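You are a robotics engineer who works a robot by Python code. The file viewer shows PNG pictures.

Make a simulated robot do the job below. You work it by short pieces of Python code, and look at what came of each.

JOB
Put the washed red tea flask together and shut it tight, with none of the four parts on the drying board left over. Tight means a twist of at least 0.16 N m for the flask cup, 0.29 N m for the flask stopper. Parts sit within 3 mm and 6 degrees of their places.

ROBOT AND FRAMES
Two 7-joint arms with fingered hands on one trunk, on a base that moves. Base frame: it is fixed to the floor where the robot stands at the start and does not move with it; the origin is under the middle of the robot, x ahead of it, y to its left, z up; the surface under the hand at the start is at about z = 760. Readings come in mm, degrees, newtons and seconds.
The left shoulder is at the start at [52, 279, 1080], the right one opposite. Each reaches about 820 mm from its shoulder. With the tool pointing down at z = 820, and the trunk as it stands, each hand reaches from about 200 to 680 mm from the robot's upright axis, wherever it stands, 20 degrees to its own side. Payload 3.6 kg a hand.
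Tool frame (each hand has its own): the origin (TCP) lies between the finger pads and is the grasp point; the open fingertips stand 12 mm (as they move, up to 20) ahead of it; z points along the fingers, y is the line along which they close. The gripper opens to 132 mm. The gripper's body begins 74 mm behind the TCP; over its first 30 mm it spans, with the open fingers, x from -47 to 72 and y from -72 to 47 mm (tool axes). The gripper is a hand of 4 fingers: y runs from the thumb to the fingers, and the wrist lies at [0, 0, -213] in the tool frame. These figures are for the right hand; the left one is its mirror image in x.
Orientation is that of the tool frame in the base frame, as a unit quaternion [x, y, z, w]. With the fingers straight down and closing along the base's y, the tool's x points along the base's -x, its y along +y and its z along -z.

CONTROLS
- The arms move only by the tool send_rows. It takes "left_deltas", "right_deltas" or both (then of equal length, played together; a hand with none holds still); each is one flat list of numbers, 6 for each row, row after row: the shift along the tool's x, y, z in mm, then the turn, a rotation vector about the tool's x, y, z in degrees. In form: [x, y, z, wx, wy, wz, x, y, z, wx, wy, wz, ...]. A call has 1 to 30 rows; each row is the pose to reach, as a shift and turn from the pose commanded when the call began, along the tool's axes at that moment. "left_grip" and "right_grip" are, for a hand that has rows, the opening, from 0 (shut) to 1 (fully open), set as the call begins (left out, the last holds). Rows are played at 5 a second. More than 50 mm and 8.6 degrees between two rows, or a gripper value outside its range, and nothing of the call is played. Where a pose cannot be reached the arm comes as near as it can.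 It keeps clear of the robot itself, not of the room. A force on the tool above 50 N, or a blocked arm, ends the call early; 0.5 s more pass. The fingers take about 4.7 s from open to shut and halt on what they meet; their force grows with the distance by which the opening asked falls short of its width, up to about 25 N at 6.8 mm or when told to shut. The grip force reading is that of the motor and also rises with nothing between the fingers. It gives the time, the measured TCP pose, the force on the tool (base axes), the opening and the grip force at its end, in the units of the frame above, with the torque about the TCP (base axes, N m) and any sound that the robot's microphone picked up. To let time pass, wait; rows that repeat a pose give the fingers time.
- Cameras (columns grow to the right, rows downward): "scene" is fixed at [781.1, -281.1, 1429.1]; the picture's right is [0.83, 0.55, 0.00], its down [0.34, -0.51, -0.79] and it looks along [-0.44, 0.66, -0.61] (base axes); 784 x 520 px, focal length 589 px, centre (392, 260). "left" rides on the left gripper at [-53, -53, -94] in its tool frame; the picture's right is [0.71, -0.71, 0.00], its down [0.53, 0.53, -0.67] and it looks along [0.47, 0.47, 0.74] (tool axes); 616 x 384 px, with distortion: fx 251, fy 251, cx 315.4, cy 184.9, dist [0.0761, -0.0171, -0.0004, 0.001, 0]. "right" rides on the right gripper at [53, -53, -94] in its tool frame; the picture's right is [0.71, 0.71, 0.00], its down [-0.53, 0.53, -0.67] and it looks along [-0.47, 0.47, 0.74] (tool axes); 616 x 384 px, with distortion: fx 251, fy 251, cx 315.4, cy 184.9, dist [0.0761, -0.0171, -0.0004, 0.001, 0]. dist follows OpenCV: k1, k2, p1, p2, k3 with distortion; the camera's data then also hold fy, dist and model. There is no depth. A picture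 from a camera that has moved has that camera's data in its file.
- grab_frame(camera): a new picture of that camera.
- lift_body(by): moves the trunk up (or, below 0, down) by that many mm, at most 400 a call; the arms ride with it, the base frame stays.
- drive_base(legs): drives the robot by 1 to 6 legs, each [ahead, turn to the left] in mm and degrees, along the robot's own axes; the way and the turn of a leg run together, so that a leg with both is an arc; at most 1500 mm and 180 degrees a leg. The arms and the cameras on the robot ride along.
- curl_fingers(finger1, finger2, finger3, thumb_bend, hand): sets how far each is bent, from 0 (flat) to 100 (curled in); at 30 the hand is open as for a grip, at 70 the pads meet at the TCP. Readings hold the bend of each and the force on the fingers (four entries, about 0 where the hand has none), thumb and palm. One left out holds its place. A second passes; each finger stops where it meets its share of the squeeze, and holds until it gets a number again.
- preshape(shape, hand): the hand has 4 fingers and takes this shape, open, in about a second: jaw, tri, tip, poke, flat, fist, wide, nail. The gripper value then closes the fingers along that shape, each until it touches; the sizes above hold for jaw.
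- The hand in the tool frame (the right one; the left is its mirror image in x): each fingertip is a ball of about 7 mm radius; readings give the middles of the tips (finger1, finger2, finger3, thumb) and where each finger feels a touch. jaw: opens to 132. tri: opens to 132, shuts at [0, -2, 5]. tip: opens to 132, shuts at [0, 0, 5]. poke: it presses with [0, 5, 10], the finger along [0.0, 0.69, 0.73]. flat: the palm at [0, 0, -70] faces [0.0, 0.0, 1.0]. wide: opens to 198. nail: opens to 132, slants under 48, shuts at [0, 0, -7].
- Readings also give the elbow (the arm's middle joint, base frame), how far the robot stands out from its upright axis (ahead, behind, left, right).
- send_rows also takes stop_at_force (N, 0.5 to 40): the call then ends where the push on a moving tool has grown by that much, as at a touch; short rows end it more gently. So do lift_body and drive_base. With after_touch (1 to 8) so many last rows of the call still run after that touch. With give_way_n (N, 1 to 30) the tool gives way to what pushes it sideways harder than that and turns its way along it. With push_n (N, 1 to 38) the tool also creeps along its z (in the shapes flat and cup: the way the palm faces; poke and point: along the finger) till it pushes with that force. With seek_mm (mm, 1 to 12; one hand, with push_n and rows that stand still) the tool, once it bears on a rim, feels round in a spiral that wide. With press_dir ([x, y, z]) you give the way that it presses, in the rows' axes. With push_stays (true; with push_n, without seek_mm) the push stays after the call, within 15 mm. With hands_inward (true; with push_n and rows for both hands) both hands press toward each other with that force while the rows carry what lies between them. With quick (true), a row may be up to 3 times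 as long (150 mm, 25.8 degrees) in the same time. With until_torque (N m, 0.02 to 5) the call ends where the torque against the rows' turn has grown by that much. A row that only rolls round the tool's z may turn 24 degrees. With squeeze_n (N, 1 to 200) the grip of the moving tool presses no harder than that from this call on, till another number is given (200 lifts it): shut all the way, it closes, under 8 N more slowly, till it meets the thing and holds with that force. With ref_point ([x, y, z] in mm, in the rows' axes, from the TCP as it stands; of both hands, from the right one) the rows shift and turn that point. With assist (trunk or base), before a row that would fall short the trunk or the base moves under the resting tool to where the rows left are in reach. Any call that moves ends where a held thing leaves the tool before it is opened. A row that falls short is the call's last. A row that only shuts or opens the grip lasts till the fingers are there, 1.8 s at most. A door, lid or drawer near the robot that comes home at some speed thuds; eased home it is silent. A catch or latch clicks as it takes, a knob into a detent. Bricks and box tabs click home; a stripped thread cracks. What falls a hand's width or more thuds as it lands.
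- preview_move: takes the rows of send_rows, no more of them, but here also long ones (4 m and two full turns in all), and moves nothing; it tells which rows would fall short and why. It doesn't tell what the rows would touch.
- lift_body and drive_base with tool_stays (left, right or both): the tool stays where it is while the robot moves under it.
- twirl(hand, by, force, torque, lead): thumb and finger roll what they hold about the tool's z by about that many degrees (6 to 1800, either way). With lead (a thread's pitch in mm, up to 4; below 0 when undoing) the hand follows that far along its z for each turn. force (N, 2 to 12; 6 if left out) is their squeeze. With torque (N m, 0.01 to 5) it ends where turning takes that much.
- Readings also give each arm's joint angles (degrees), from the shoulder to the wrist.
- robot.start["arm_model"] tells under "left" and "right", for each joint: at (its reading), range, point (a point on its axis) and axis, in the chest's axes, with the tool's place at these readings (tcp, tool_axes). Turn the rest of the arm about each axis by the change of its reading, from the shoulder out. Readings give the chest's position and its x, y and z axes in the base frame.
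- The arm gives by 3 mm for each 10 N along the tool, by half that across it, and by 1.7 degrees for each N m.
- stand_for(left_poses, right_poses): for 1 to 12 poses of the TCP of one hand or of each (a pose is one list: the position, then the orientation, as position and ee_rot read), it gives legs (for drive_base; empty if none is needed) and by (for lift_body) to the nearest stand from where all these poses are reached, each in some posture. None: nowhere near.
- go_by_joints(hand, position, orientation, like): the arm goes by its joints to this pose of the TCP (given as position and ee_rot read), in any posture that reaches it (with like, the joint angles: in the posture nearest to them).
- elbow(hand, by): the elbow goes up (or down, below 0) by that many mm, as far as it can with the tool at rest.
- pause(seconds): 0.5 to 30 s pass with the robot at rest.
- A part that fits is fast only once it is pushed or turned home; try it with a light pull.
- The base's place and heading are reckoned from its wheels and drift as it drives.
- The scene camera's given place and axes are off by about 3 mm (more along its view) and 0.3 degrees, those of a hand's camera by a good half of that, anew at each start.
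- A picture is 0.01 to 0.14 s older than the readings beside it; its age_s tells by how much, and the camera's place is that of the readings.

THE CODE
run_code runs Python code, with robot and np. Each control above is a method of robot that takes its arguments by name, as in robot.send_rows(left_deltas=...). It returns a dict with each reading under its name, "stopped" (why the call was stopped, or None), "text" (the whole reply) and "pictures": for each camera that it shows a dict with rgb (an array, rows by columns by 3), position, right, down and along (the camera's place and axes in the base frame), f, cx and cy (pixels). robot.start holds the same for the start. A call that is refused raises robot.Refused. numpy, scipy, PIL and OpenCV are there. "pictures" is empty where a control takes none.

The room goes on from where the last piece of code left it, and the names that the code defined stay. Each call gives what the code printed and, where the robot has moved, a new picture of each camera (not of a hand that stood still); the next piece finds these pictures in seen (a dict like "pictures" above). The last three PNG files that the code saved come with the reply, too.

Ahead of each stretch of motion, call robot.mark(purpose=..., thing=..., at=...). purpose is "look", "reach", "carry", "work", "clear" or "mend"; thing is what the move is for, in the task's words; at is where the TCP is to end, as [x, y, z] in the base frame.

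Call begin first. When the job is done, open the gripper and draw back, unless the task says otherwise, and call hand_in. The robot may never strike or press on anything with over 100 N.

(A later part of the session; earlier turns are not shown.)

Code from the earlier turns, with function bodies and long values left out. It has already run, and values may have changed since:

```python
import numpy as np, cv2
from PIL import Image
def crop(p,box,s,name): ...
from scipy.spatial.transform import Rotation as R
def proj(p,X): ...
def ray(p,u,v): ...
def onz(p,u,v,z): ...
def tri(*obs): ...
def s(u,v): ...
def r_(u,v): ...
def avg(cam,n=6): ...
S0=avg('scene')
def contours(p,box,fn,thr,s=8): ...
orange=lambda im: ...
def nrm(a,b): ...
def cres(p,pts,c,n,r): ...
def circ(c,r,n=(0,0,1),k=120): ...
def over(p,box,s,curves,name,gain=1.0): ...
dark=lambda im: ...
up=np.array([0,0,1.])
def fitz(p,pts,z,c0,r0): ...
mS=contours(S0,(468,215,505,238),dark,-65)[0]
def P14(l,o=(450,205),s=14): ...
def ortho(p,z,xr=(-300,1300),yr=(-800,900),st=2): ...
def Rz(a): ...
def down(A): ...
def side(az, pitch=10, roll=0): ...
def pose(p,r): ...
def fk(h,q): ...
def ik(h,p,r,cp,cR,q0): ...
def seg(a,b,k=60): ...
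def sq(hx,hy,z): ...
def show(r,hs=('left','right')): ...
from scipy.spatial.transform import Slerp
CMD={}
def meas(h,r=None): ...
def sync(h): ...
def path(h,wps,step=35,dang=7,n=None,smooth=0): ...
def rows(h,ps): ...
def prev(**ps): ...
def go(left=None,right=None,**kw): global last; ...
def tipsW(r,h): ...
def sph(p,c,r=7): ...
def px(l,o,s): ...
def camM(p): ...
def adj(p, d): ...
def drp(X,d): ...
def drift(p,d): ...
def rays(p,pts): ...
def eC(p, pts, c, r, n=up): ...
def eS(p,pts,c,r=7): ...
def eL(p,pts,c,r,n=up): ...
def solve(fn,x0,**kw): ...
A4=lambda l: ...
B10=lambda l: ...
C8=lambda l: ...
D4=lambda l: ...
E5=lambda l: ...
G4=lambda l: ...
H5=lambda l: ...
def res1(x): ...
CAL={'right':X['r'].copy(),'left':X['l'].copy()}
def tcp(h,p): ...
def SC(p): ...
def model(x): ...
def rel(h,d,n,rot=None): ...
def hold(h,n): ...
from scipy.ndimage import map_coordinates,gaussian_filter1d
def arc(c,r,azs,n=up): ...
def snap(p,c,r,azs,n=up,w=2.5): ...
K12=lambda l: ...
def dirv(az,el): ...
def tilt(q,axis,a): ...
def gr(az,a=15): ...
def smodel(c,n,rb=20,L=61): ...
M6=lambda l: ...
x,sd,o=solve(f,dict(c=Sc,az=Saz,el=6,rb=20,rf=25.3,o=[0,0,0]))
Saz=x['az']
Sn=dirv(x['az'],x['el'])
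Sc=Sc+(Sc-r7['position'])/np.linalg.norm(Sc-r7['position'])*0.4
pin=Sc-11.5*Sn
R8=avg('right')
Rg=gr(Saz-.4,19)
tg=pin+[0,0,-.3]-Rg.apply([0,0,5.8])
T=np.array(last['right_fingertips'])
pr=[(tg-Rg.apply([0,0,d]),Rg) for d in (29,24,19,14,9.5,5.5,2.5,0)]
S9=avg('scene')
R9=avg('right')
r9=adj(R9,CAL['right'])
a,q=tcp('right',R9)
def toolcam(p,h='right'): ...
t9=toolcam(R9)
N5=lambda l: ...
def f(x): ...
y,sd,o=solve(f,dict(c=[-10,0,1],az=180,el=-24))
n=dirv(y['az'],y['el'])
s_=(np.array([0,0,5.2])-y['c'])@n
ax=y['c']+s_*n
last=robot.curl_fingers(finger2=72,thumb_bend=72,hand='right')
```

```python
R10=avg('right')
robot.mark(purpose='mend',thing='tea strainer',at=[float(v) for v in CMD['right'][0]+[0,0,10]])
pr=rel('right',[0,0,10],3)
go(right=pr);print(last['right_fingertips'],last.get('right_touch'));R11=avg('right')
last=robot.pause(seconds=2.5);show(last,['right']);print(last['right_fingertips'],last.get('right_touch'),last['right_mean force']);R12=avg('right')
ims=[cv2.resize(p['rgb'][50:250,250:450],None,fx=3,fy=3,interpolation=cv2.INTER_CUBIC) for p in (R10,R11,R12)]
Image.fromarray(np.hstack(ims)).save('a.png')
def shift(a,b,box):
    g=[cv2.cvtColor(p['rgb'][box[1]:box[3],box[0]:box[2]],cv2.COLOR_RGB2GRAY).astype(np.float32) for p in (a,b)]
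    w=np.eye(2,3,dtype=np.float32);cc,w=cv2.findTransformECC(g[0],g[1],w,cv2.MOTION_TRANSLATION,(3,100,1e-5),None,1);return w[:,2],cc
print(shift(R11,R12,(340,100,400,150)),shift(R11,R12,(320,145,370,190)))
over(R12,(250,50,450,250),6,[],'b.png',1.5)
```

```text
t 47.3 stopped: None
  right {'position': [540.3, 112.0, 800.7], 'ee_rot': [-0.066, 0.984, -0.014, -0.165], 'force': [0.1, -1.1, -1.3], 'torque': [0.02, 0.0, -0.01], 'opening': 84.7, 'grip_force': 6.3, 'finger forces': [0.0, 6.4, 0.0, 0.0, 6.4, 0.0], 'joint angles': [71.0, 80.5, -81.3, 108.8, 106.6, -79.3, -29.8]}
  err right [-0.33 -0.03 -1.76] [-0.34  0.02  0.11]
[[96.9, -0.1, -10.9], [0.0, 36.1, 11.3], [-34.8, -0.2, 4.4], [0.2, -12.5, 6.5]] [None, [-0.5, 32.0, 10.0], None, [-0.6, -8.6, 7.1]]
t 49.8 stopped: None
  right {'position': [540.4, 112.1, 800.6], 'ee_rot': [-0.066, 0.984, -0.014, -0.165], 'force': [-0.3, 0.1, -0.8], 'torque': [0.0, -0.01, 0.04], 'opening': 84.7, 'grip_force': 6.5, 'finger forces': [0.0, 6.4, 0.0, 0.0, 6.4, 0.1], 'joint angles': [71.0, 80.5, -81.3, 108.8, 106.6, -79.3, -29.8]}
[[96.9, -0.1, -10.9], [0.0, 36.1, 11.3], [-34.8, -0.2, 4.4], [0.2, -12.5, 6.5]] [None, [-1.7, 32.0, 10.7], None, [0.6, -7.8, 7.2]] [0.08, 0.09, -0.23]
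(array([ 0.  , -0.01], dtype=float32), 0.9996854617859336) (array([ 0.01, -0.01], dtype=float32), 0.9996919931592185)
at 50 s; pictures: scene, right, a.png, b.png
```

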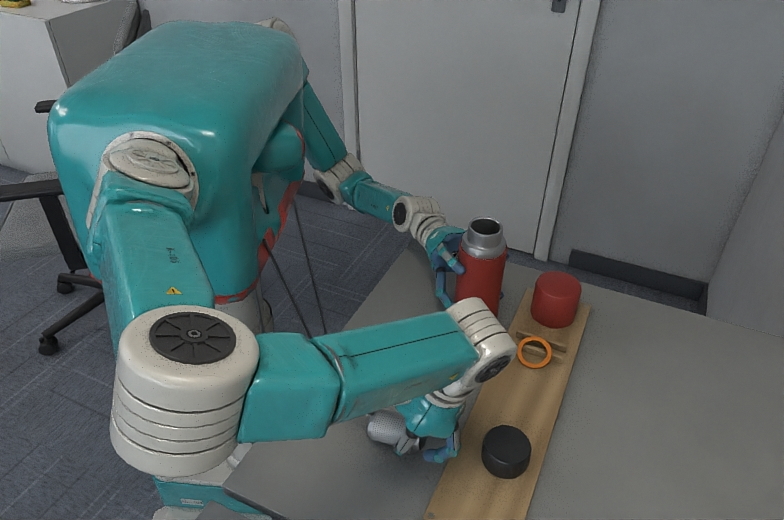

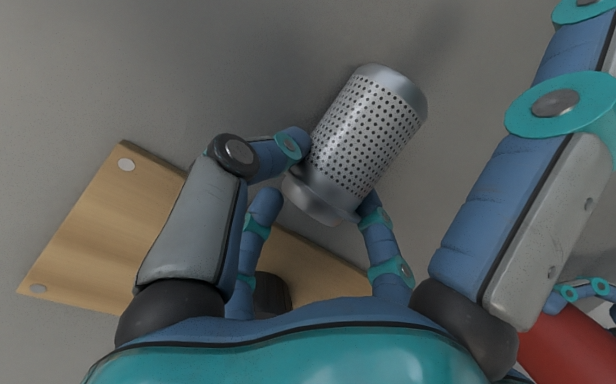

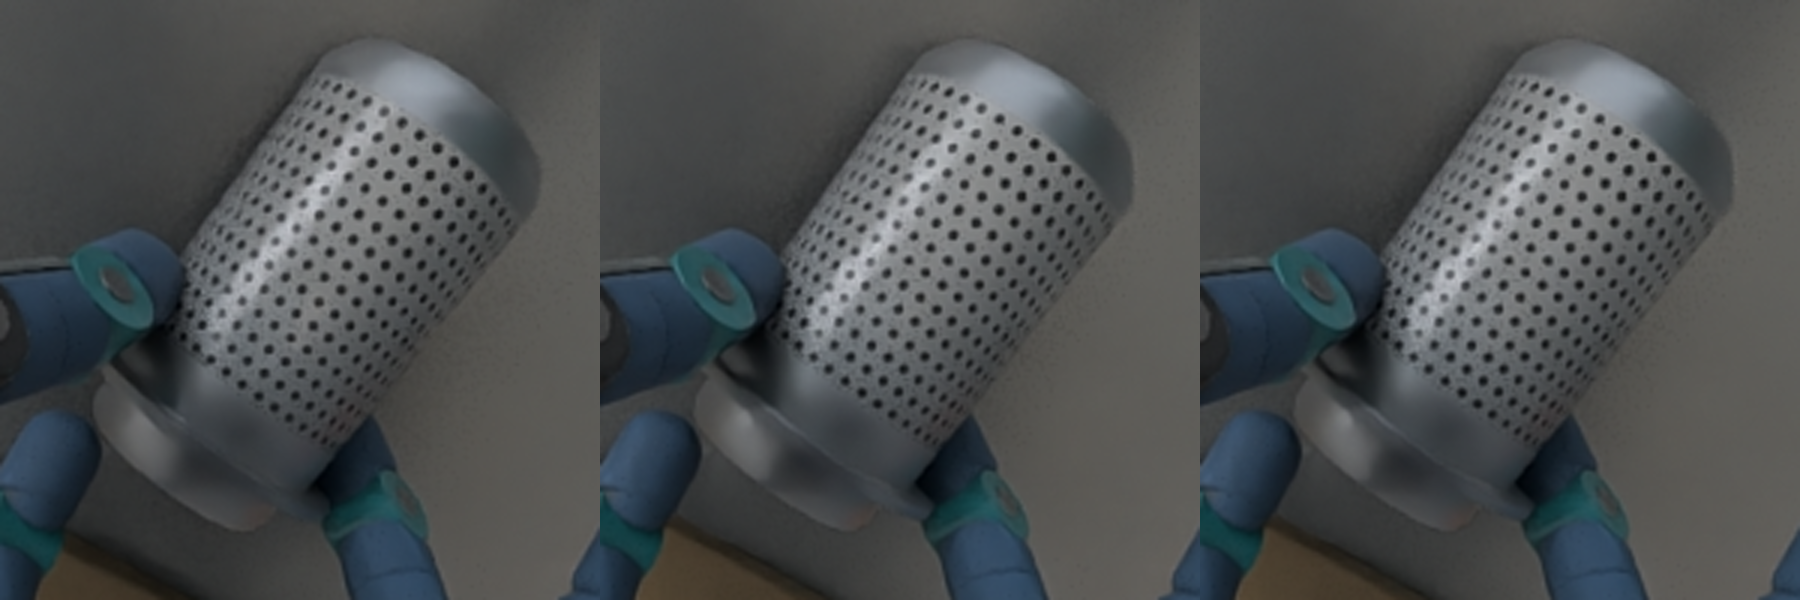

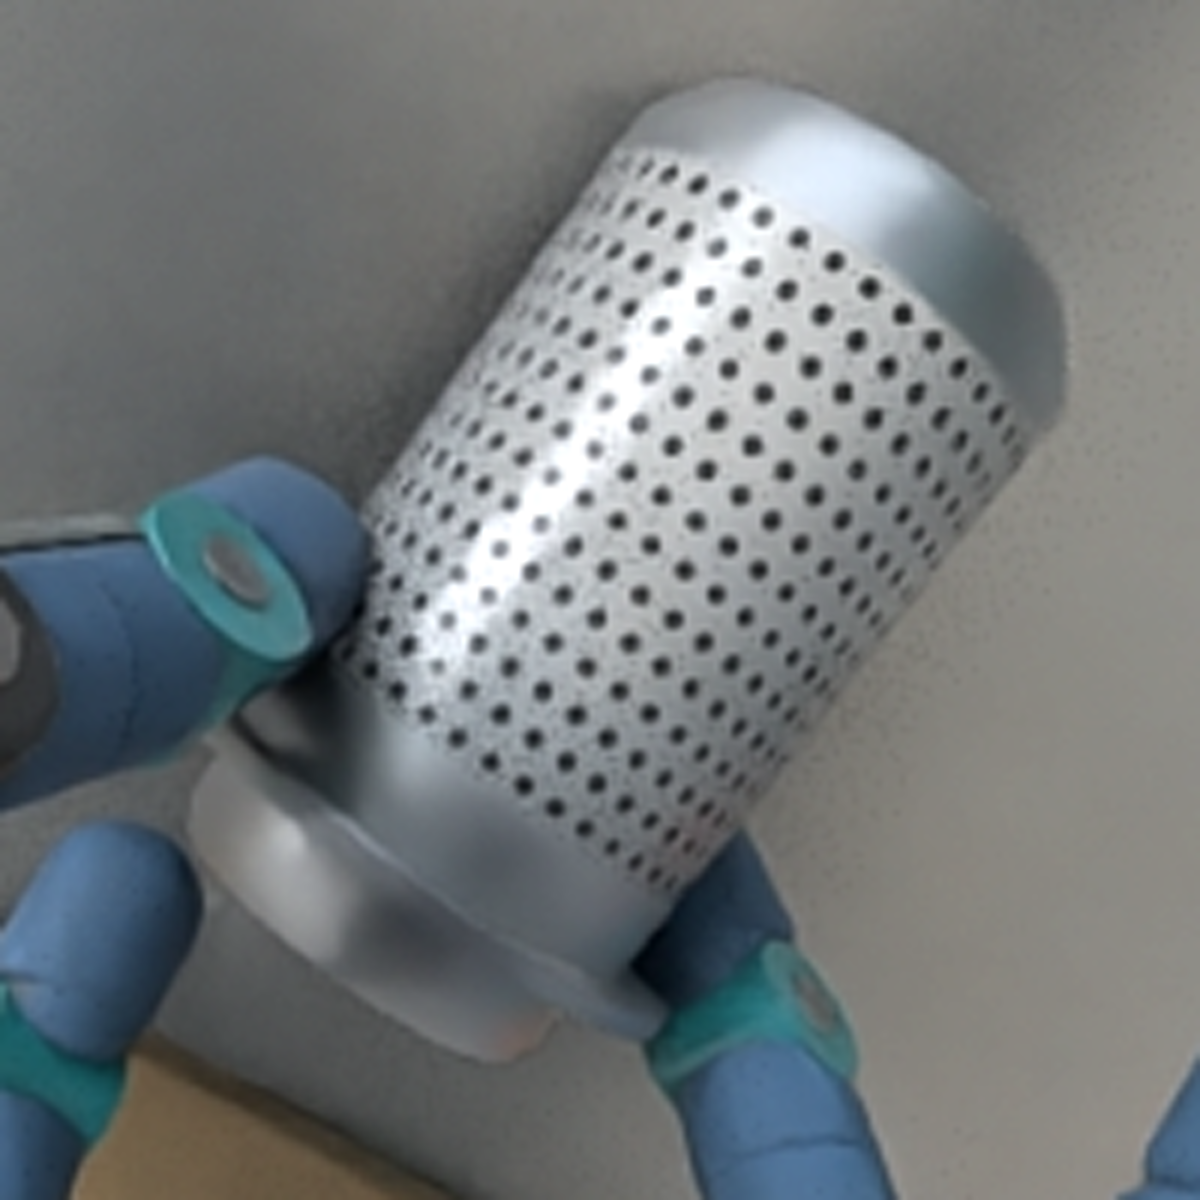

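```python
t12=toolcam(R12);O6=lambda l:px(l,(250,50),6)
def dots(p,pts):
    g=cv2.GaussianBlur(p['rgb'].astype(np.float32).mean(-1),(0,0),.7);out=[]
    for u,v in pts:
        yy,xx=np.mgrid[-1:1.01:.1,-1:1.01:.1];z=map_coordinates(g,[v+yy,u+xx],order=3);i=np.argmin(z);out.append((u+xx.flat[i],v+yy.flat[i]))
    return np.array(out)
d1=dots(R12,O6([(645,168),(669,174),(697,183),(729,198),(764,216),(799,237),(835,261),(870,287),(903,314),(933,341),(959,367),(981,391),(997,413)]))
d2=dots(R12,O6([(373,667),(398,690),(427,713),(457,738),(490,762),(523,785),(555,807),(586,829),(613,848),(637,865),(657,879)]))
def fS(x,t=t12):
    c=x['c'];n=dirv(x['az'],x['el'])
    return [eL(t,O6([(368,500),(440,395),(530,268),(612,150),(640,950),(740,822),(880,648),(1020,470)]),c,20,n),eC(t,O6([(203,742),(225,722),(667,1020),(650,1037),(600,1030)]),c,25.3,n),eC(t,O6([(190,815),(225,885),(310,965),(410,1032),(500,1063)]),c+9.3*n,17.3,n),2*eC(t,d1,c-x['a']*n,20,n),2*eC(t,d2,c-x['b']*n,20,n),eC(t,O6([(740,80),(830,102),(920,152),(1000,220),(1055,295)]),c-x['L']*n,x['r'],n)]
y,sd,o=solve(fS,dict(c=[-10,12,4],az=180,el=-24,a=50,b=10,L=61,r=17));print(y,sd,o.fun.std())
Tc=y['c'];Tn=dirv(y['az'],y['el']);TL_=y['L'];Tb=Tc-TL_*Tn;print(Tb, Tc+((np.array([0,12,9])-Tc)@Tn)*Tn)
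def upright(nt,az):
    w=np.array([0,0,1.])-nt*nt[2];w/=np.linalg.norm(w);W=dirv(az,0)
    return R.from_matrix(np.stack([up,W,np.cross(up,W)],1)@np.stack([nt,w,np.cross(nt,w)],1).T)
S12=avg('scene');s12=SC(S12)
m=contours(S12,(468,215,505,238),dark,-65)[0];print(fitz(s12,m[::5],945,(492,393),20),fitz(SC(S0),mS[::5],945,(492,393),20))
M=np.array([492.5,393.5,945.])
cp=np.array(last['chest position']);cR_=np.array(last['chest axes']).T
for az in (90,105,120,135):
    Rp=upright(Tn,az);pe=M+[0,0,-42]-Rp.apply(Tb);f1=pe+Rp.apply(last['right_fingertips'][0])
    q2,e,el=ik('right',pe,Rp,cp,cR_,np.array(last['right_joint angles']))
    print(az,pe,'f1',f1,np.linalg.norm(f1[:2]-M[:2]),np.linalg.norm(tipsW(last,'left')-f1,axis=1),'cam',pe+Rp.apply([53,-53,-94]),q2.round(),el.round())
over(t12,(250,50,450,250),5,smodel(Tc,Tn,20,TL_),'b.png',1.5)
```

```text
{'c': array([-7.6 ,  9.82, -2.01]), 'az': np.float64(178.62092657805877), 'el': np.float64(-28.548532528886593), 'a': np.float64(49.921551925816004), 'b': np.float64(9.889731207916336), 'L': np.float64(59.21609612613354), 'r': np.float64(17.99637533071736)} {'c': array([0.6 , 0.64, 0.78]), 'az': np.float64(0.34447867771405905), 'el': np.float64(0.23797306715672817), 'a': np.float64(0.6265376514567262), 'b': np.float64(0.25899833043741355), 'L': np.float64(1.2168458309765573), 'r': np.float64(1.764244050375848)} 0.8428593390821196
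[44.41  8.57 26.29] [2.84 9.57 3.67]
(array([491.63, 394.77,  20.43]), np.float64(0.6219018172826364)) (array([492.33, 394.76,  20.32]), np.float64(0.550799648947079))
90 [502.14 391.53 954.38] f1 [499.9  335.66 874.49] 58.31667825159361 [115.88  78.28  32.68  91.49] cam [553.84 283.02 951.64] [ 69.  70. -65. 126.  68. -27. -67.] [ 522.  -84. 1074.]
105 [502.32 394.09 954.38] f1 [514.62 339.54 874.49] 58.31667825159363 [111.69  82.74  42.55  86.25] cam [580.35 302.67 951.64] [  58.   62.  -48.  115.  103.  -39. -113.] [ 520.  -72. 1020.]
120 [501.83 396.61 954.38] f1 [527.83 347.11 874.49] 58.31667825159362 [106.56  88.21  52.6   79.64] cam [600.86 328.5  951.64] [  55.   52.  -39.  102.  115.  -59. -134.] [521. -36. 984.]
135 [500.71 398.92 954.38] f1 [538.64 357.83 874.49] 58.31667825159361 [100.72  94.17  62.23  71.8 ] cam [614.   358.76 951.64] [  59.   45.  -38.   89.  122.  -75. -149.] [526.   9. 980.]
at 50 s; pictures: b.png
```

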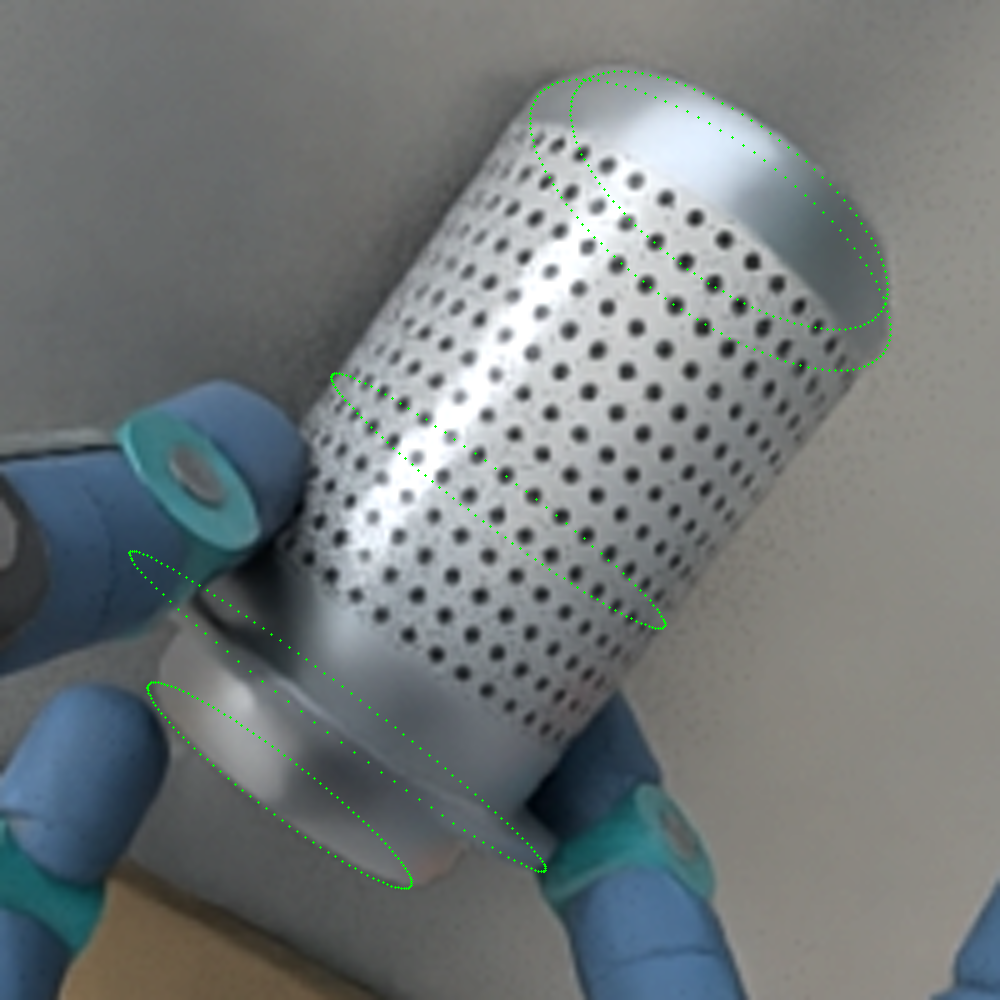

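```python
def eK(p,pts,c,r,k,n):   # cone silhouette, radius r at c growing by k along n
    D=rays(p,pts);v=np.array(c,float)-p['position'];m=np.cross(D,n);m/=np.linalg.norm(m,axis=1)[:,None]
    b=D@n;s=(b*(D@v)-v@n)/(1-b*b);return (np.abs(m@v)-r-k*s)/np.linalg.norm(v)*p['f']
def fS(x,t=t12):
    c=x['c'];n=dirv(x['az'],x['el']);k=x['k']
    return [eK(t,O6([(368,500),(440,395),(530,268),(612,150),(640,950),(740,822),(880,648),(1020,470)]),c-30*n,20,k,n),eC(t,O6([(203,742),(260,762),(335,812),(450,898),(560,965),(667,1020),(650,1037),(600,1030)]),c,x['rf'],n),eC(t,O6([(190,815),(225,885),(310,965),(410,1032),(500,1063)]),c+x['h']*n,x['rc'],n),2*eC(t,d1,c-x['a']*n,20+k*(30-x['a']),n),2*eC(t,d2,c-x['b']*n,20+k*(30-x['b']),n),eC(t,O6([(740,80),(830,102),(920,152),(1000,220),(1055,295)]),c-x['L']*n,17.3,n)]
y,sd,o=solve(fS,dict(c=[-10,12,4],az=180,el=-24,a=50,b=10,L=61,k=0,rf=25.3,h=9.3,rc=17.3));print(y,sd,o.fun.std())
Tc=y['c'];Tn=dirv(y['az'],np.clip(y['el'],-28,-24));TL_=y['L'];Tb=Tc-TL_*Tn;print(Tb)
M=np.array([492,394,945.])
Rp=upright(Tn,105);pe=M+[0,0,14]-Rp.apply(Tb)
q0=CMD['right'][1];sl=Slerp([0,1],R.concatenate([q0,Rp]))
pr=path('right',[((540,135,860),sl(.2)),((532,240,975),sl(.75)),((520,320,1020),Rp),(pe+[4,-20,6],Rp),(pe,Rp)],step=20,dang=6,smooth=2)
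T=np.array(last['right_fingertips'])
for p,q in pr:
    w=p+q.apply(np.vstack([T[0],Tb]));print(p.round(),w[:,2].round(),np.linalg.norm(w[:,:2]-M[:2],axis=1).round())
r=prev(right=pr)
assert r['text'].startswith('every row is in reach')
robot.mark(purpose='carry',thing='tea strainer',at=[float(v) for v in pe])
go(right=pr);print(last['right_fingertips'],last.get('right_touch'))
S13=avg('scene');R13=avg('right');L13=avg('left');print(shift(R12,R13,(340,100,400,150)))
r13=adj(R13,CAL['right']);a,q=tcp('right',R13)
over(r13,(250,0,550,250),4,smodel(a+q.apply(Tc),q.apply(Tn),20,TL_)+[circ(M,20.6),circ(M,24.7)],'a.png',1.4)
Image.fromarray(L13['rgb']).save('b.png')
```

```text
{'c': array([-6.74, 10.38, -1.37]), 'az': np.float64(177.66332015723808), 'el': np.float64(-28.64712475600039), 'a': np.float64(48.9169424884183), 'b': np.float64(9.040640734895549), 'L': np.float64(58.699666072646615), 'k': np.float64(-0.015029408055699715), 'rf': np.float64(27.18848918283837), 'h': np.float64(10.409423814986953), 'rc': np.float64(16.441703719196074)} {'c': array([0.6 , 0.62, 0.86]), 'az': np.float64(0.30959147602853127), 'el': np.float64(0.4224293820242519), 'a': np.float64(0.6160459765809569), 'b': np.float64(0.2849615884936294), 'L': np.float64(0.7615138841186465), 'k': np.float64(0.012063666636108191), 'rf': np.float64(1.6690799816340525), 'h': np.float64(0.41095568507940455), 'rc': np.float64(0.5864743628470657)} 0.9162512602928822
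[45.05  8.27 26.18]
[540. 118. 817.] [854. 805.] [299. 278.]
[540. 123. 831.] [863. 817.] [301. 274.]
[540. 129. 845.] [871. 828.] [303. 271.]
[540. 136. 858.] [878. 839.] [303. 266.]
[539. 145. 870.] [883. 848.] [301. 259.]
[539. 154. 881.] [887. 856.] [298. 252.]
[538. 163. 891.] [890. 864.] [293. 243.]
[537. 173. 902.] [893. 871.] [288. 235.]
[536. 183. 912.] [897. 879.] [282. 226.]
[536. 192. 923.] [900. 887.] [275. 217.]
[535. 202. 933.] [903. 895.] [268. 207.]
[534. 211. 943.] [906. 903.] [259. 197.]
[533. 221. 954.] [910. 912.] [250. 187.]
[533. 231. 964.] [913. 920.] [240. 177.]
[531. 242. 974.] [917. 928.] [227. 164.]
[530. 256. 984.] [921. 936.] [211. 149.]
[527. 271. 993.] [925. 944.] [193. 131.]
[ 525.  287. 1002.] [929. 951.] [174. 114.]
[ 522.  304. 1010.] [933. 959.] [154.  95.]
[ 519.  320. 1016.] [936. 964.] [133.  76.]
[ 515.  338. 1018.] [938. 966.] [115.  58.]
[ 511.  357. 1017.] [937. 966.] [96. 38.]
[ 506.  376. 1015.] [934. 963.] [76. 19.]
[ 502.  395. 1011.] [930. 959.] [58.  0.]
every row is in reach
right fingertips at the last pose, as now bent (base frame): [[514.0, 340.0, 931.0], [466.0, 395.0, 1007.0], [499.0, 415.0, 1040.0], [514.0, 404.0, 1008.0]]
t 55.1 stopped: None
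  right {'position': [503.5, 394.3, 1011.2], 'ee_rot': [0.669, -0.535, -0.415, -0.307], 'force': [-0.1, 1.0, -0.4], 'torque': [-0.01, 0.01, -0.02], 'opening': 84.7, 'grip_force': 6.7, 'finger forces': [0.0, 6.3, 0.0, 0.0, 6.3, 0.0], 'joint angles': [75.5, 70.3, -61.7, 115.9, 118.0, -32.8, -114.8]}
  err right [ 1.19 -0.24  0.46] [ 0.18 -0.12 -0.06]
[[96.9, -0.1, -10.9], [0.0, 36.1, 11.3], [-34.8, -0.2, 4.4], [0.2, -12.5, 6.5]] [None, [-0.8, 32.1, 11.1], None, [0.1, -8.0, 7.3]]
Traceback (most recent call last):
  File "code37", line 21, in <module>
    S13=avg('scene');R13=avg('right');L13=avg('left');print(shift(R12,R13,(340,100,400,150)))
                                                            ~~~~~^^^^^^^^^^^^^^^^^^^^^^^^^^^
  File "code35", line 11, in shift
    w=np.eye(2,3,dtype=np.float32);cc,w=cv2.findTransformECC(g[0],g[1],w,cv2.MOTION_TRANSLATION,(3,100,1e-5),None,1);return w[:,2],cc
                                        ~~~~~~~~~~~~~~~~~~~~^^^^^^^^^^^^^^^^^^^^^^^^^^^^^^^^^^^^^^^^^^^^^^^^^^^^^^^^
cv2.error: OpenCV(4.12.0) /io/opencv/modules/video/src/ecc.cpp:589: error: (-7:Iterations do not converge) The algorithm stopped before its convergence. The correlation is going to be minimized. Images may be uncorrelated or non-overlapped in function 'findTransformECC'
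at 55 s; pictures: scene, right
```

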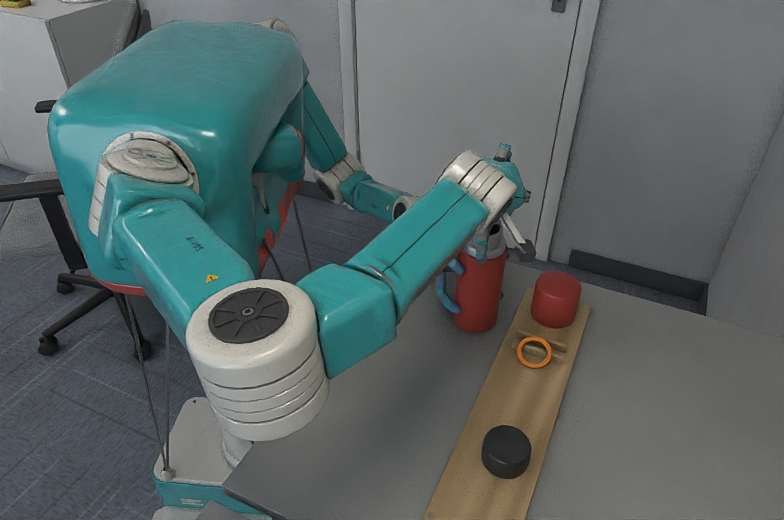

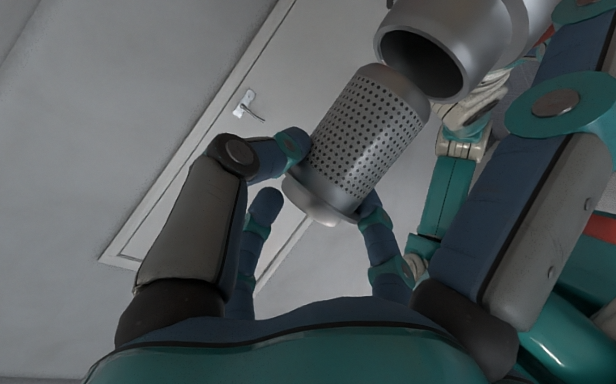

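```python
r13=adj(R13,CAL['right']);a,q=tcp('right',R13);print(a)
over(r13,(270,0,550,240),5,smodel(a+q.apply(Tc),q.apply(Tn),20,TL_)+[circ(M,20.6),circ(M,24.7)],'a.png',1.4)
over(r13,(340,0,540,140),8,[],'b.png',1.6)
over(L13,(500,80,616,270),6,[],'c.png',1.4)
```

```text
[ 504.    395.55 1011.87]
at 55 s; pictures: a.png, b.png, c.png
```

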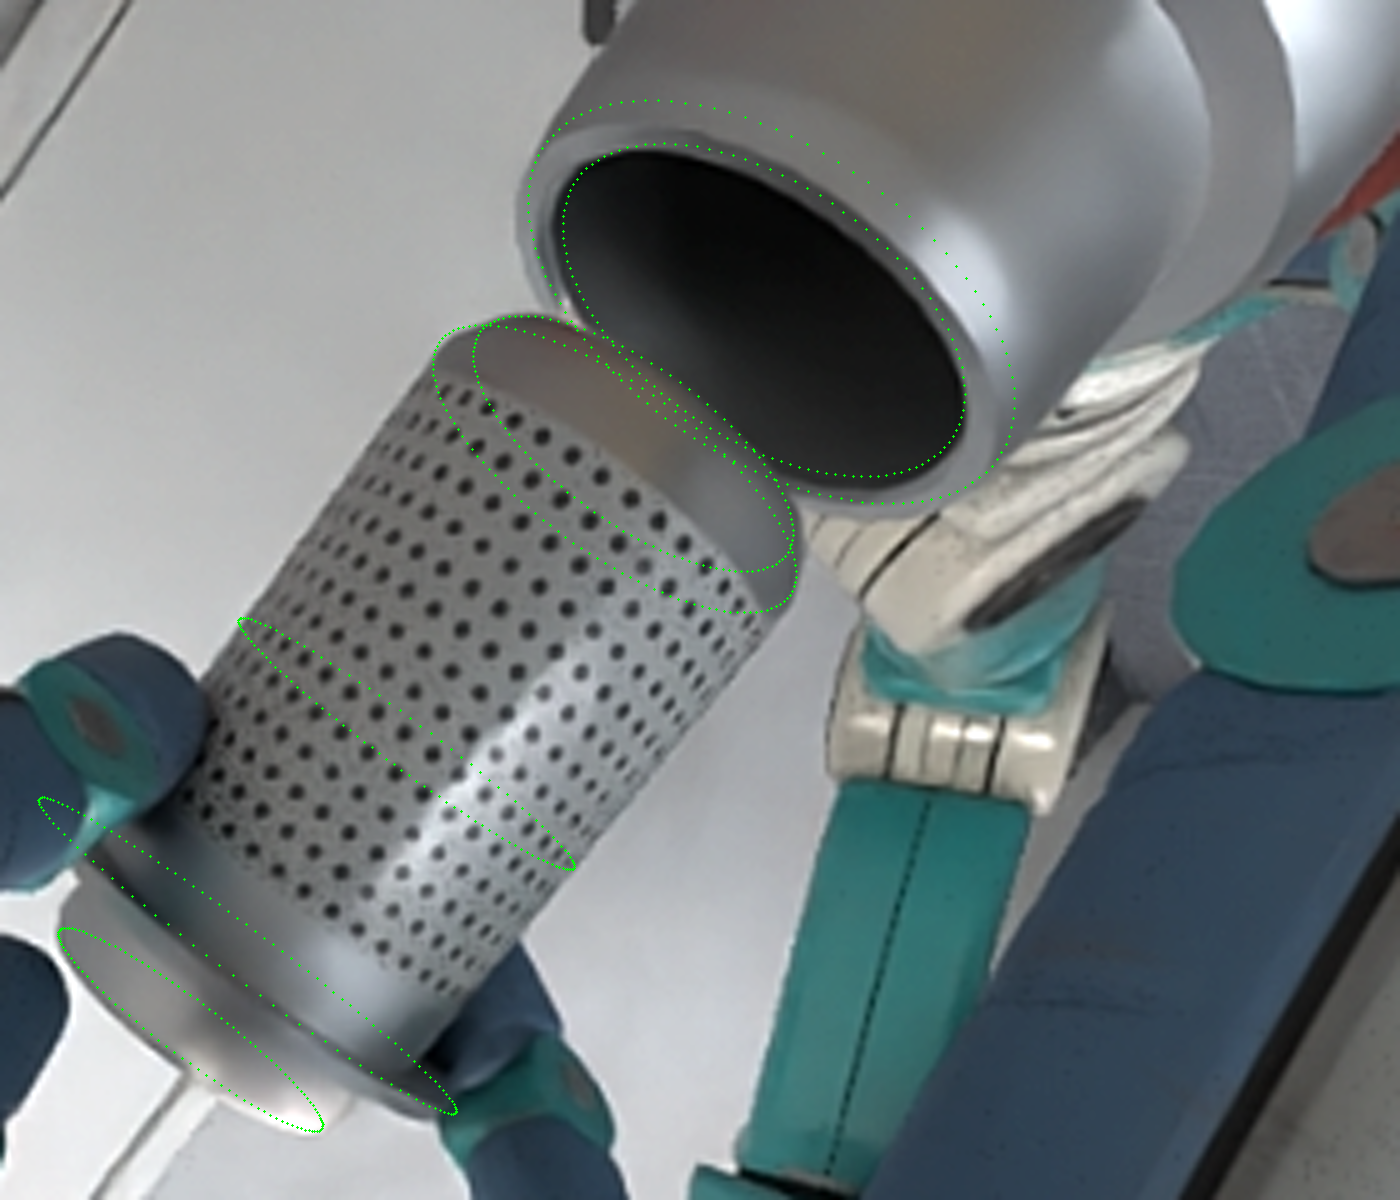

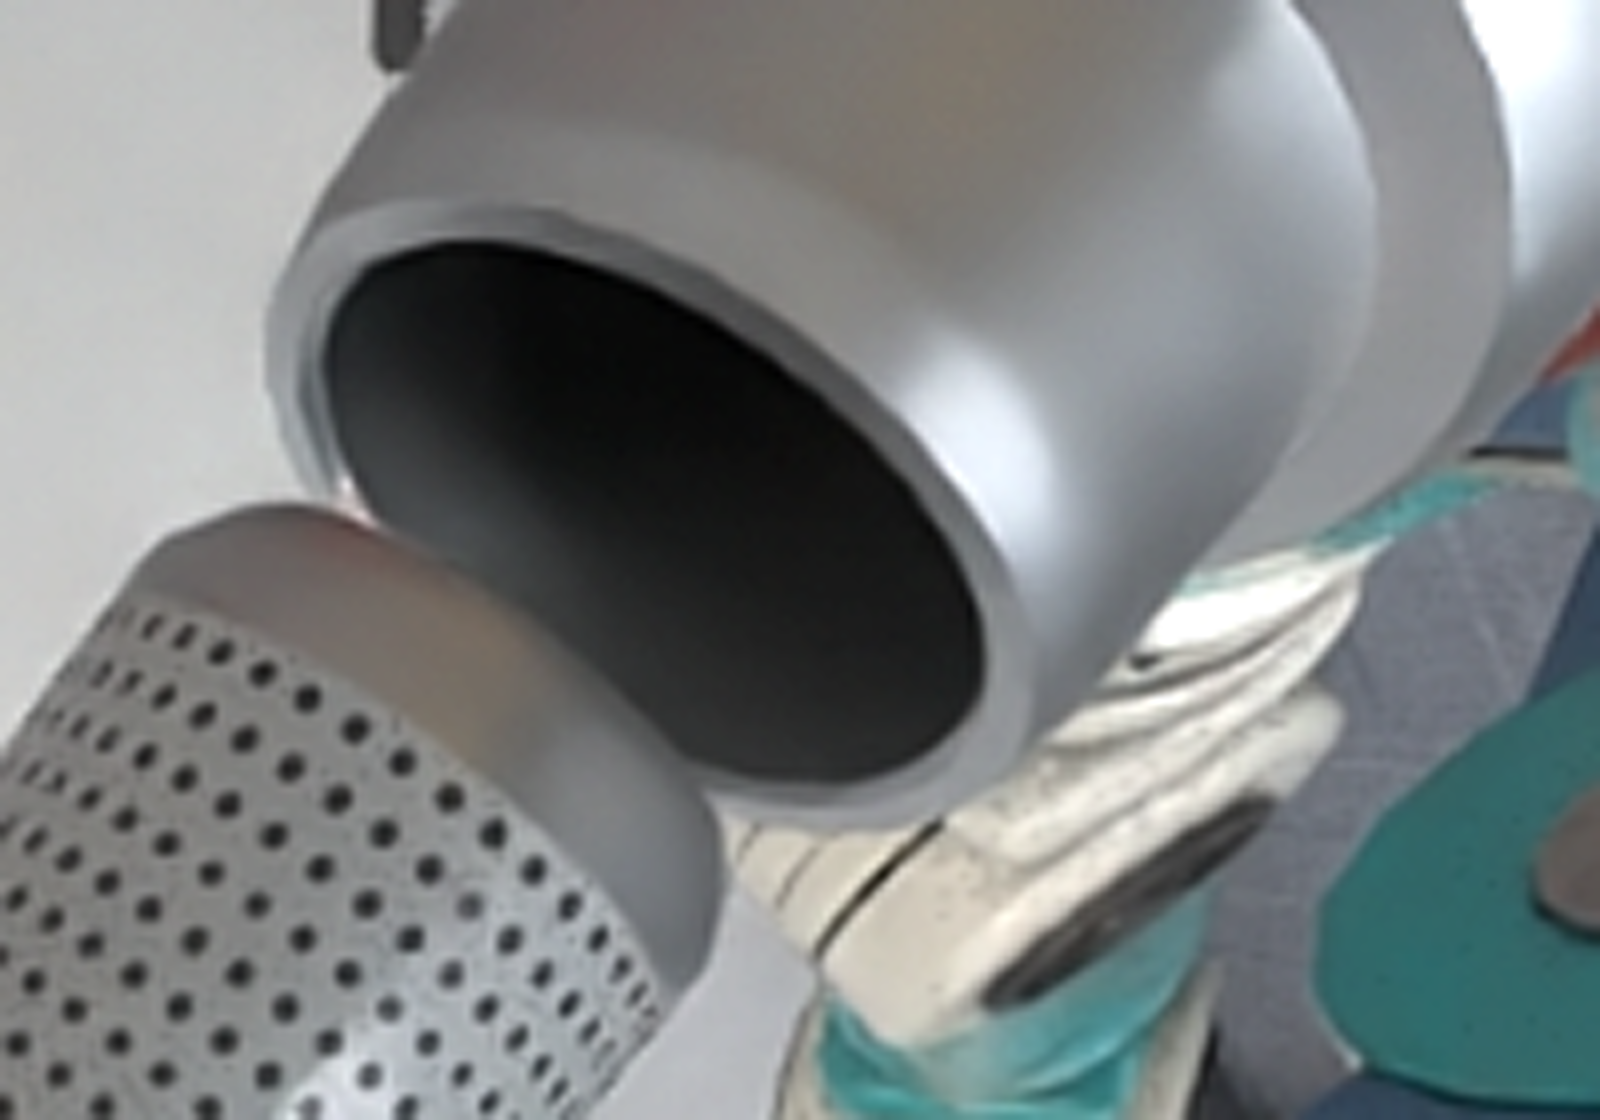

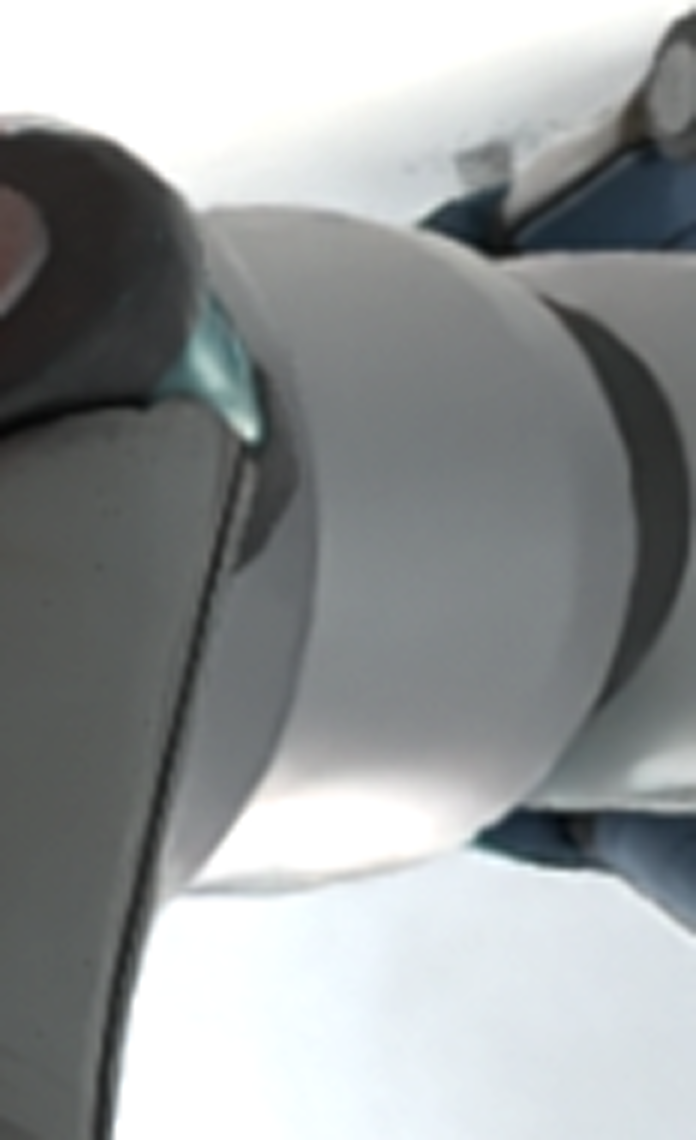

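```python
l13=adj(L13,CAL['left']);Q8=lambda l:px(l,(340,0),8);U6=lambda l:px(l,(500,80),6);V5=lambda l:px(l,(270,0),5)
def snapL(p,pts,nrm2,w=1.5):
    s=np.arange(-w-2,w+2.01,.1);out=[];im=p['rgb'].astype(float);m=np.array(nrm2,float);m/=np.linalg.norm(m);tt=np.array([-m[1],m[0]])
    for a in pts:
        pr=0
        for k in (-1.5,-.5,.5,1.5):
            xy=a+s[:,None]*m+k*tt;pr=pr+np.stack([map_coordinates(im[...,ch],[xy[:,1],xy[:,0]],order=1,mode='nearest') for ch in range(3)],1)
        g=np.linalg.norm(gaussian_filter1d(pr,6,axis=0,order=1),axis=1);g[np.abs(s)>w]=0;out.append(a+s[np.argmax(g)]*m)
    return np.array(out)
sil=snapL(R13,V5([(212,660),(270,585),(340,490),(425,375),(440,1040),(520,940),(620,815),(700,720),(775,625)]),(1,.78))
nk=snapL(R13,Q8([(330,183),(380,110),(450,10),(1060,720),(1150,615),(1220,535)]),(1,.78))
mo=Q8([(326,370),(342,305),(400,255),(480,242),(600,270),(750,350),(880,465),(955,570),(985,660),(955,735),(870,778),(770,782),(340,455)])
ls=snapL(L13,U6([(600,254),(680,253),(570,809),(680,810)]),(0,1));ln=snapL(L13,U6([(235,207),(275,206),(215,893),(250,893)]),(0,1))
e1=dots(R13,Q8([(152,626),(186,636),(222,652),(263,672),(308,697),(355,728),(402,762),(450,797),(493,833),(533,870),(569,906),(598,940),(620,970)]))
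e2=dots(R13,V5([(208,815),(229,832),(252,851),(278,871),(305,891),(332,911),(358,930),(383,947),(405,963),(425,977)]))
def f(x):
    l=dict(l13);l['position']=l13['position']+[*x['o'],0];n=nrm(*x['n']);c=np.r_[x['M'][:2]+x['d'],963]
    return [x['o']/2,(x['M']-M)/1.5,eL(r13,sil,c,x['rb'],n),eL(r13,nk,x['M'],x['rn']),eC(r13,mo,x['M'],x['rm']),eL(l,ls,c,x['rb'],n),eL(l,ln,x['M'],x['rn']),eC(r13,e1,c+x['a']*n,x['rb'],n),eC(r13,e2,c+x['b']*n,x['rb'],n)]
y,sd,o=solve(f,dict(M=M,d=[0,0],n=[0,0],o=[0,0],rb=20,rn=24.7,rm=20.6,a=7,b=47),f_scale=.5)
for k in y:print(k,np.round(y[k],3).tolist(),np.round(sd[k],3).tolist())
print([np.round(e,1) for e in f(y)])
```

```text
M [491.824, 394.085, 946.162] [0.891, 0.912, 0.678]
d [0.569, 1.573] [0.712, 0.936]
n [0.012, -0.001] [0.008, 0.015]
o [2.341, 1.068] [1.352, 2.228]
rb 20.265 0.301
rn 25.58 0.326
rm 21.08 0.341
a 6.709 0.582
b 47.345 0.189
[array([1.2, 0.5]), array([-0.1,  0.1,  0.8]), array([-0.5, -0.3,  0.2,  0.3, -0.9,  0.8, -0.3,  0.2,  0. ]), array([-0. ,  0.3,  0.2, -0.3,  0.1, -0. ]), array([-0.4, -0. ,  0.3,  0.3, -0.3, -0.6, -0.7, -0.2,  0.7,  0.5, -0.1,
        0. , -0.2]), array([ 0.2, -0.2, -0.2,  0.2]), array([-0.1, -0.1, -0.1,  0. ]), array([ 0.8,  0.5,  0.2, -0. , -0.2, -0.4, -0.5, -0.5, -0.3, -0.2,  0.1,
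        0.4,  0.9]), array([-0.3, -0.1,  0.1,  0.2,  0.3,  0. , -0.1, -0.4, -0.3,  0.1])]
at 55 s; pictures: none, as the robot has not moved
```

```python
M=y['M'].copy()
p0,q0=CMD['right'];d=np.r_[-y['d'],0]
robot.mark(purpose='carry',thing='tea strainer',at=[float(v) for v in p0+d-[0,0,52]])
pr=[(p0+d*min(1,(i+1)/2)-[0,0,z],q0) for i,z in enumerate([3,6.5,9.5,12,13.5,15,16.5,18,20,22,25])]
go(right=pr,stop_at_force=3);print(last['right_fingertips'],last.get('right_touch'),last['left_force'])
R14=avg('right');L14=avg('left')
over(R14,(270,0,550,240),4,[],'a.png',1.4);over(L14,(500,80,616,270),4,[],'c.png',1.4)
```

```text
t 57.8 stopped: None
  right {'position': [503.5, 392.2, 984.8], 'ee_rot': [0.67, -0.535, -0.414, -0.306], 'force': [0.0, -1.0, -0.3], 'torque': [-0.02, -0.01, -0.02], 'opening': 84.7, 'grip_force': 6.4, 'finger forces': [0.0, 6.3, 0.0, 0.0, 6.3, 0.1], 'joint angles': [72.2, 69.7, -62.3, 116.4, 116.0, -31.0, -116.3]}
  err right [ 1.76 -0.77 -0.94] [ 0.01 -0.18  0.02]
[[96.9, -0.1, -10.9], [0.0, 36.1, 11.3], [-34.8, -0.2, 4.4], [0.2, -12.5, 6.5]] [None, [-1.2, 32.6, 10.9], None, [0.0, -6.9, 6.9]] [0.0, -0.6, 1.5]
at 58 s; pictures: scene, right, a.png, c.png
```

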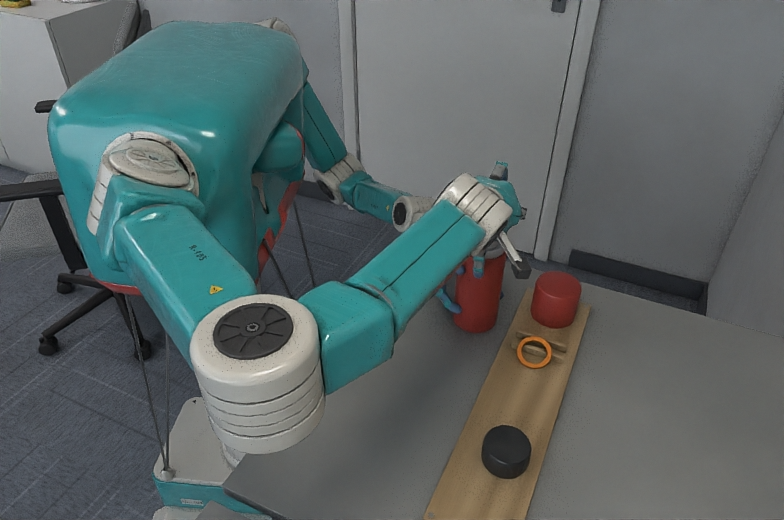

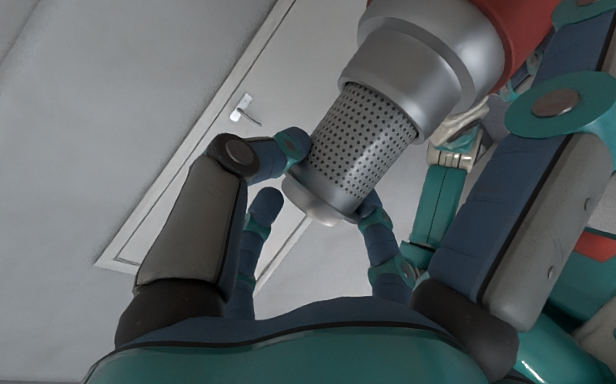

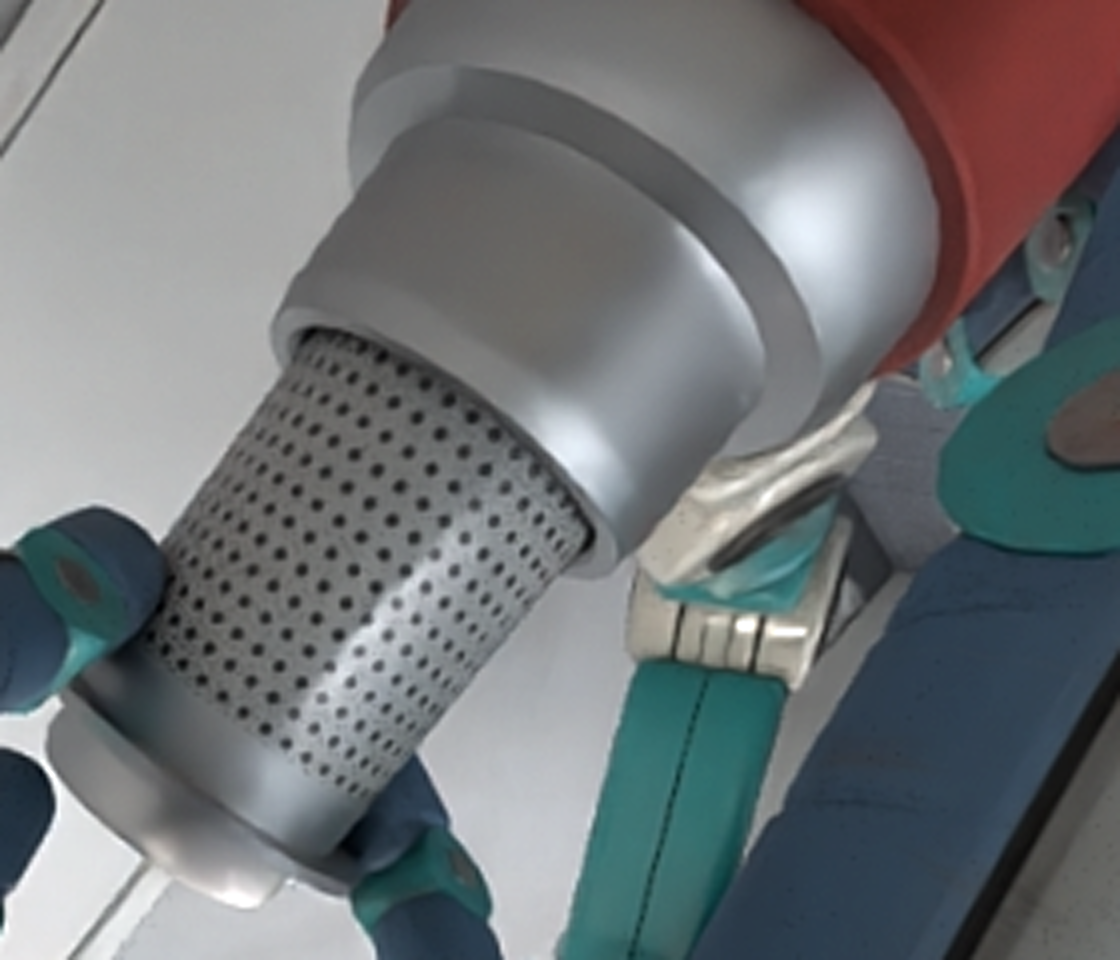

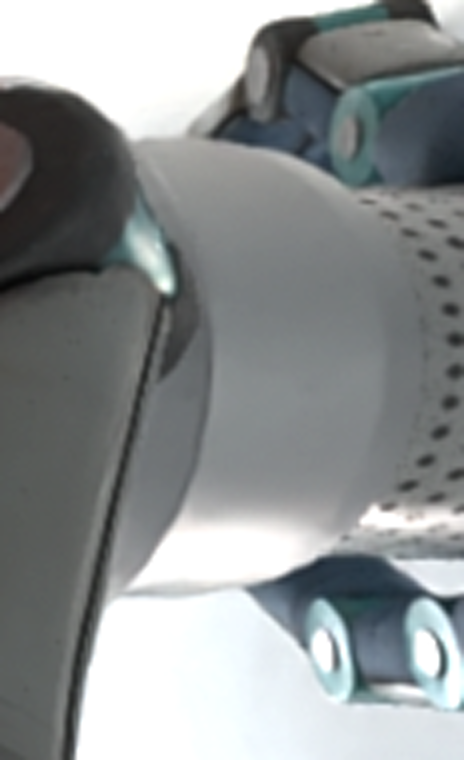

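```python
p0,q0=CMD['right']
pr=[(p0-[0,0,z],q0) for z in (4,8,12,16,19.5,22,24,25.3)]
go(right=pr,stop_at_force=3);print(last['right_fingertips'],last.get('right_touch'),last['left_force'])
R15=avg('right');over(R15,(230,0,550,260),3,[],'a.png',1.4)
if not last['stopped']:
    robot.mark(purpose='clear',thing='tea strainer',at=[float(v) for v in CMD['right'][0]])
    last=robot.preshape(shape='tip',hand='right');show(last);print(last['right_fingertips'])
    R16=avg('right');L16=avg('left');over(R16,(230,40,480,260),5,[],'b.png',1.4);over(L16,(500,80,616,270),4,[],'c.png',1.4)
```

```text
t 59.9 stopped: None
  right {'position': [500.6, 392.5, 961.6], 'ee_rot': [0.67, -0.535, -0.414, -0.306], 'force': [0.6, -0.1, 0.9], 'torque': [0.02, 0.04, 0.01], 'opening': 84.7, 'grip_force': 6.2, 'finger forces': [0.0, 5.9, 0.0, 0.0, 7.0, 0.1], 'joint angles': [69.9, 68.8, -64.1, 116.3, 114.7, -28.7, -118.3]}
  err right [-1.14 -0.47  1.16] [ 0.01 -0.18  0.02]
[[96.9, -0.1, -10.9], [0.0, 36.1, 11.3], [-34.8, -0.2, 4.4], [0.2, -12.5, 6.5]] [None, [-0.6, 32.1, 10.0], None, [-0.2, -8.7, 7.3]] [-0.6, -0.4, 0.9]
t 60.8 stopped: None
  left {'position': [491.3, 394.6, 842.2], 'ee_rot': [0.559, -0.43, 0.702, -0.097], 'force': [-0.3, -0.3, -0.1], 'torque': [-0.03, -0.12, 0.0], 'opening': 95.8, 'grip_force': 22.2, 'finger forces': [22.2, 22.7, 21.3, 0.1, 21.5, 0.0], 'joint angles': [23.1, 11.8, -42.4, 102.2, -138.6, 17.0, 26.5]}
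  right {'position': [501.6, 393.4, 961.6], 'ee_rot': [0.67, -0.535, -0.414, -0.306], 'force': [-0.5, -0.1, -0.2], 'torque': [0.02, 0.01, 0.0], 'opening': 131.2, 'grip_force': 0.1, 'finger forces': [0.0, 0.0, 0.1, 0.1, 0.0, 0.0], 'joint angles': [70.0, 68.8, -64.2, 116.4, 114.6, -28.6, -118.2]}
[[95.7, -0.3, -9.2], [0.9, 71.0, 6.1], [-89.4, -0.2, -4.1], [-0.4, -67.2, 6.6]]
at 61 s; pictures: scene, right, a.png, b.png, c.png
```

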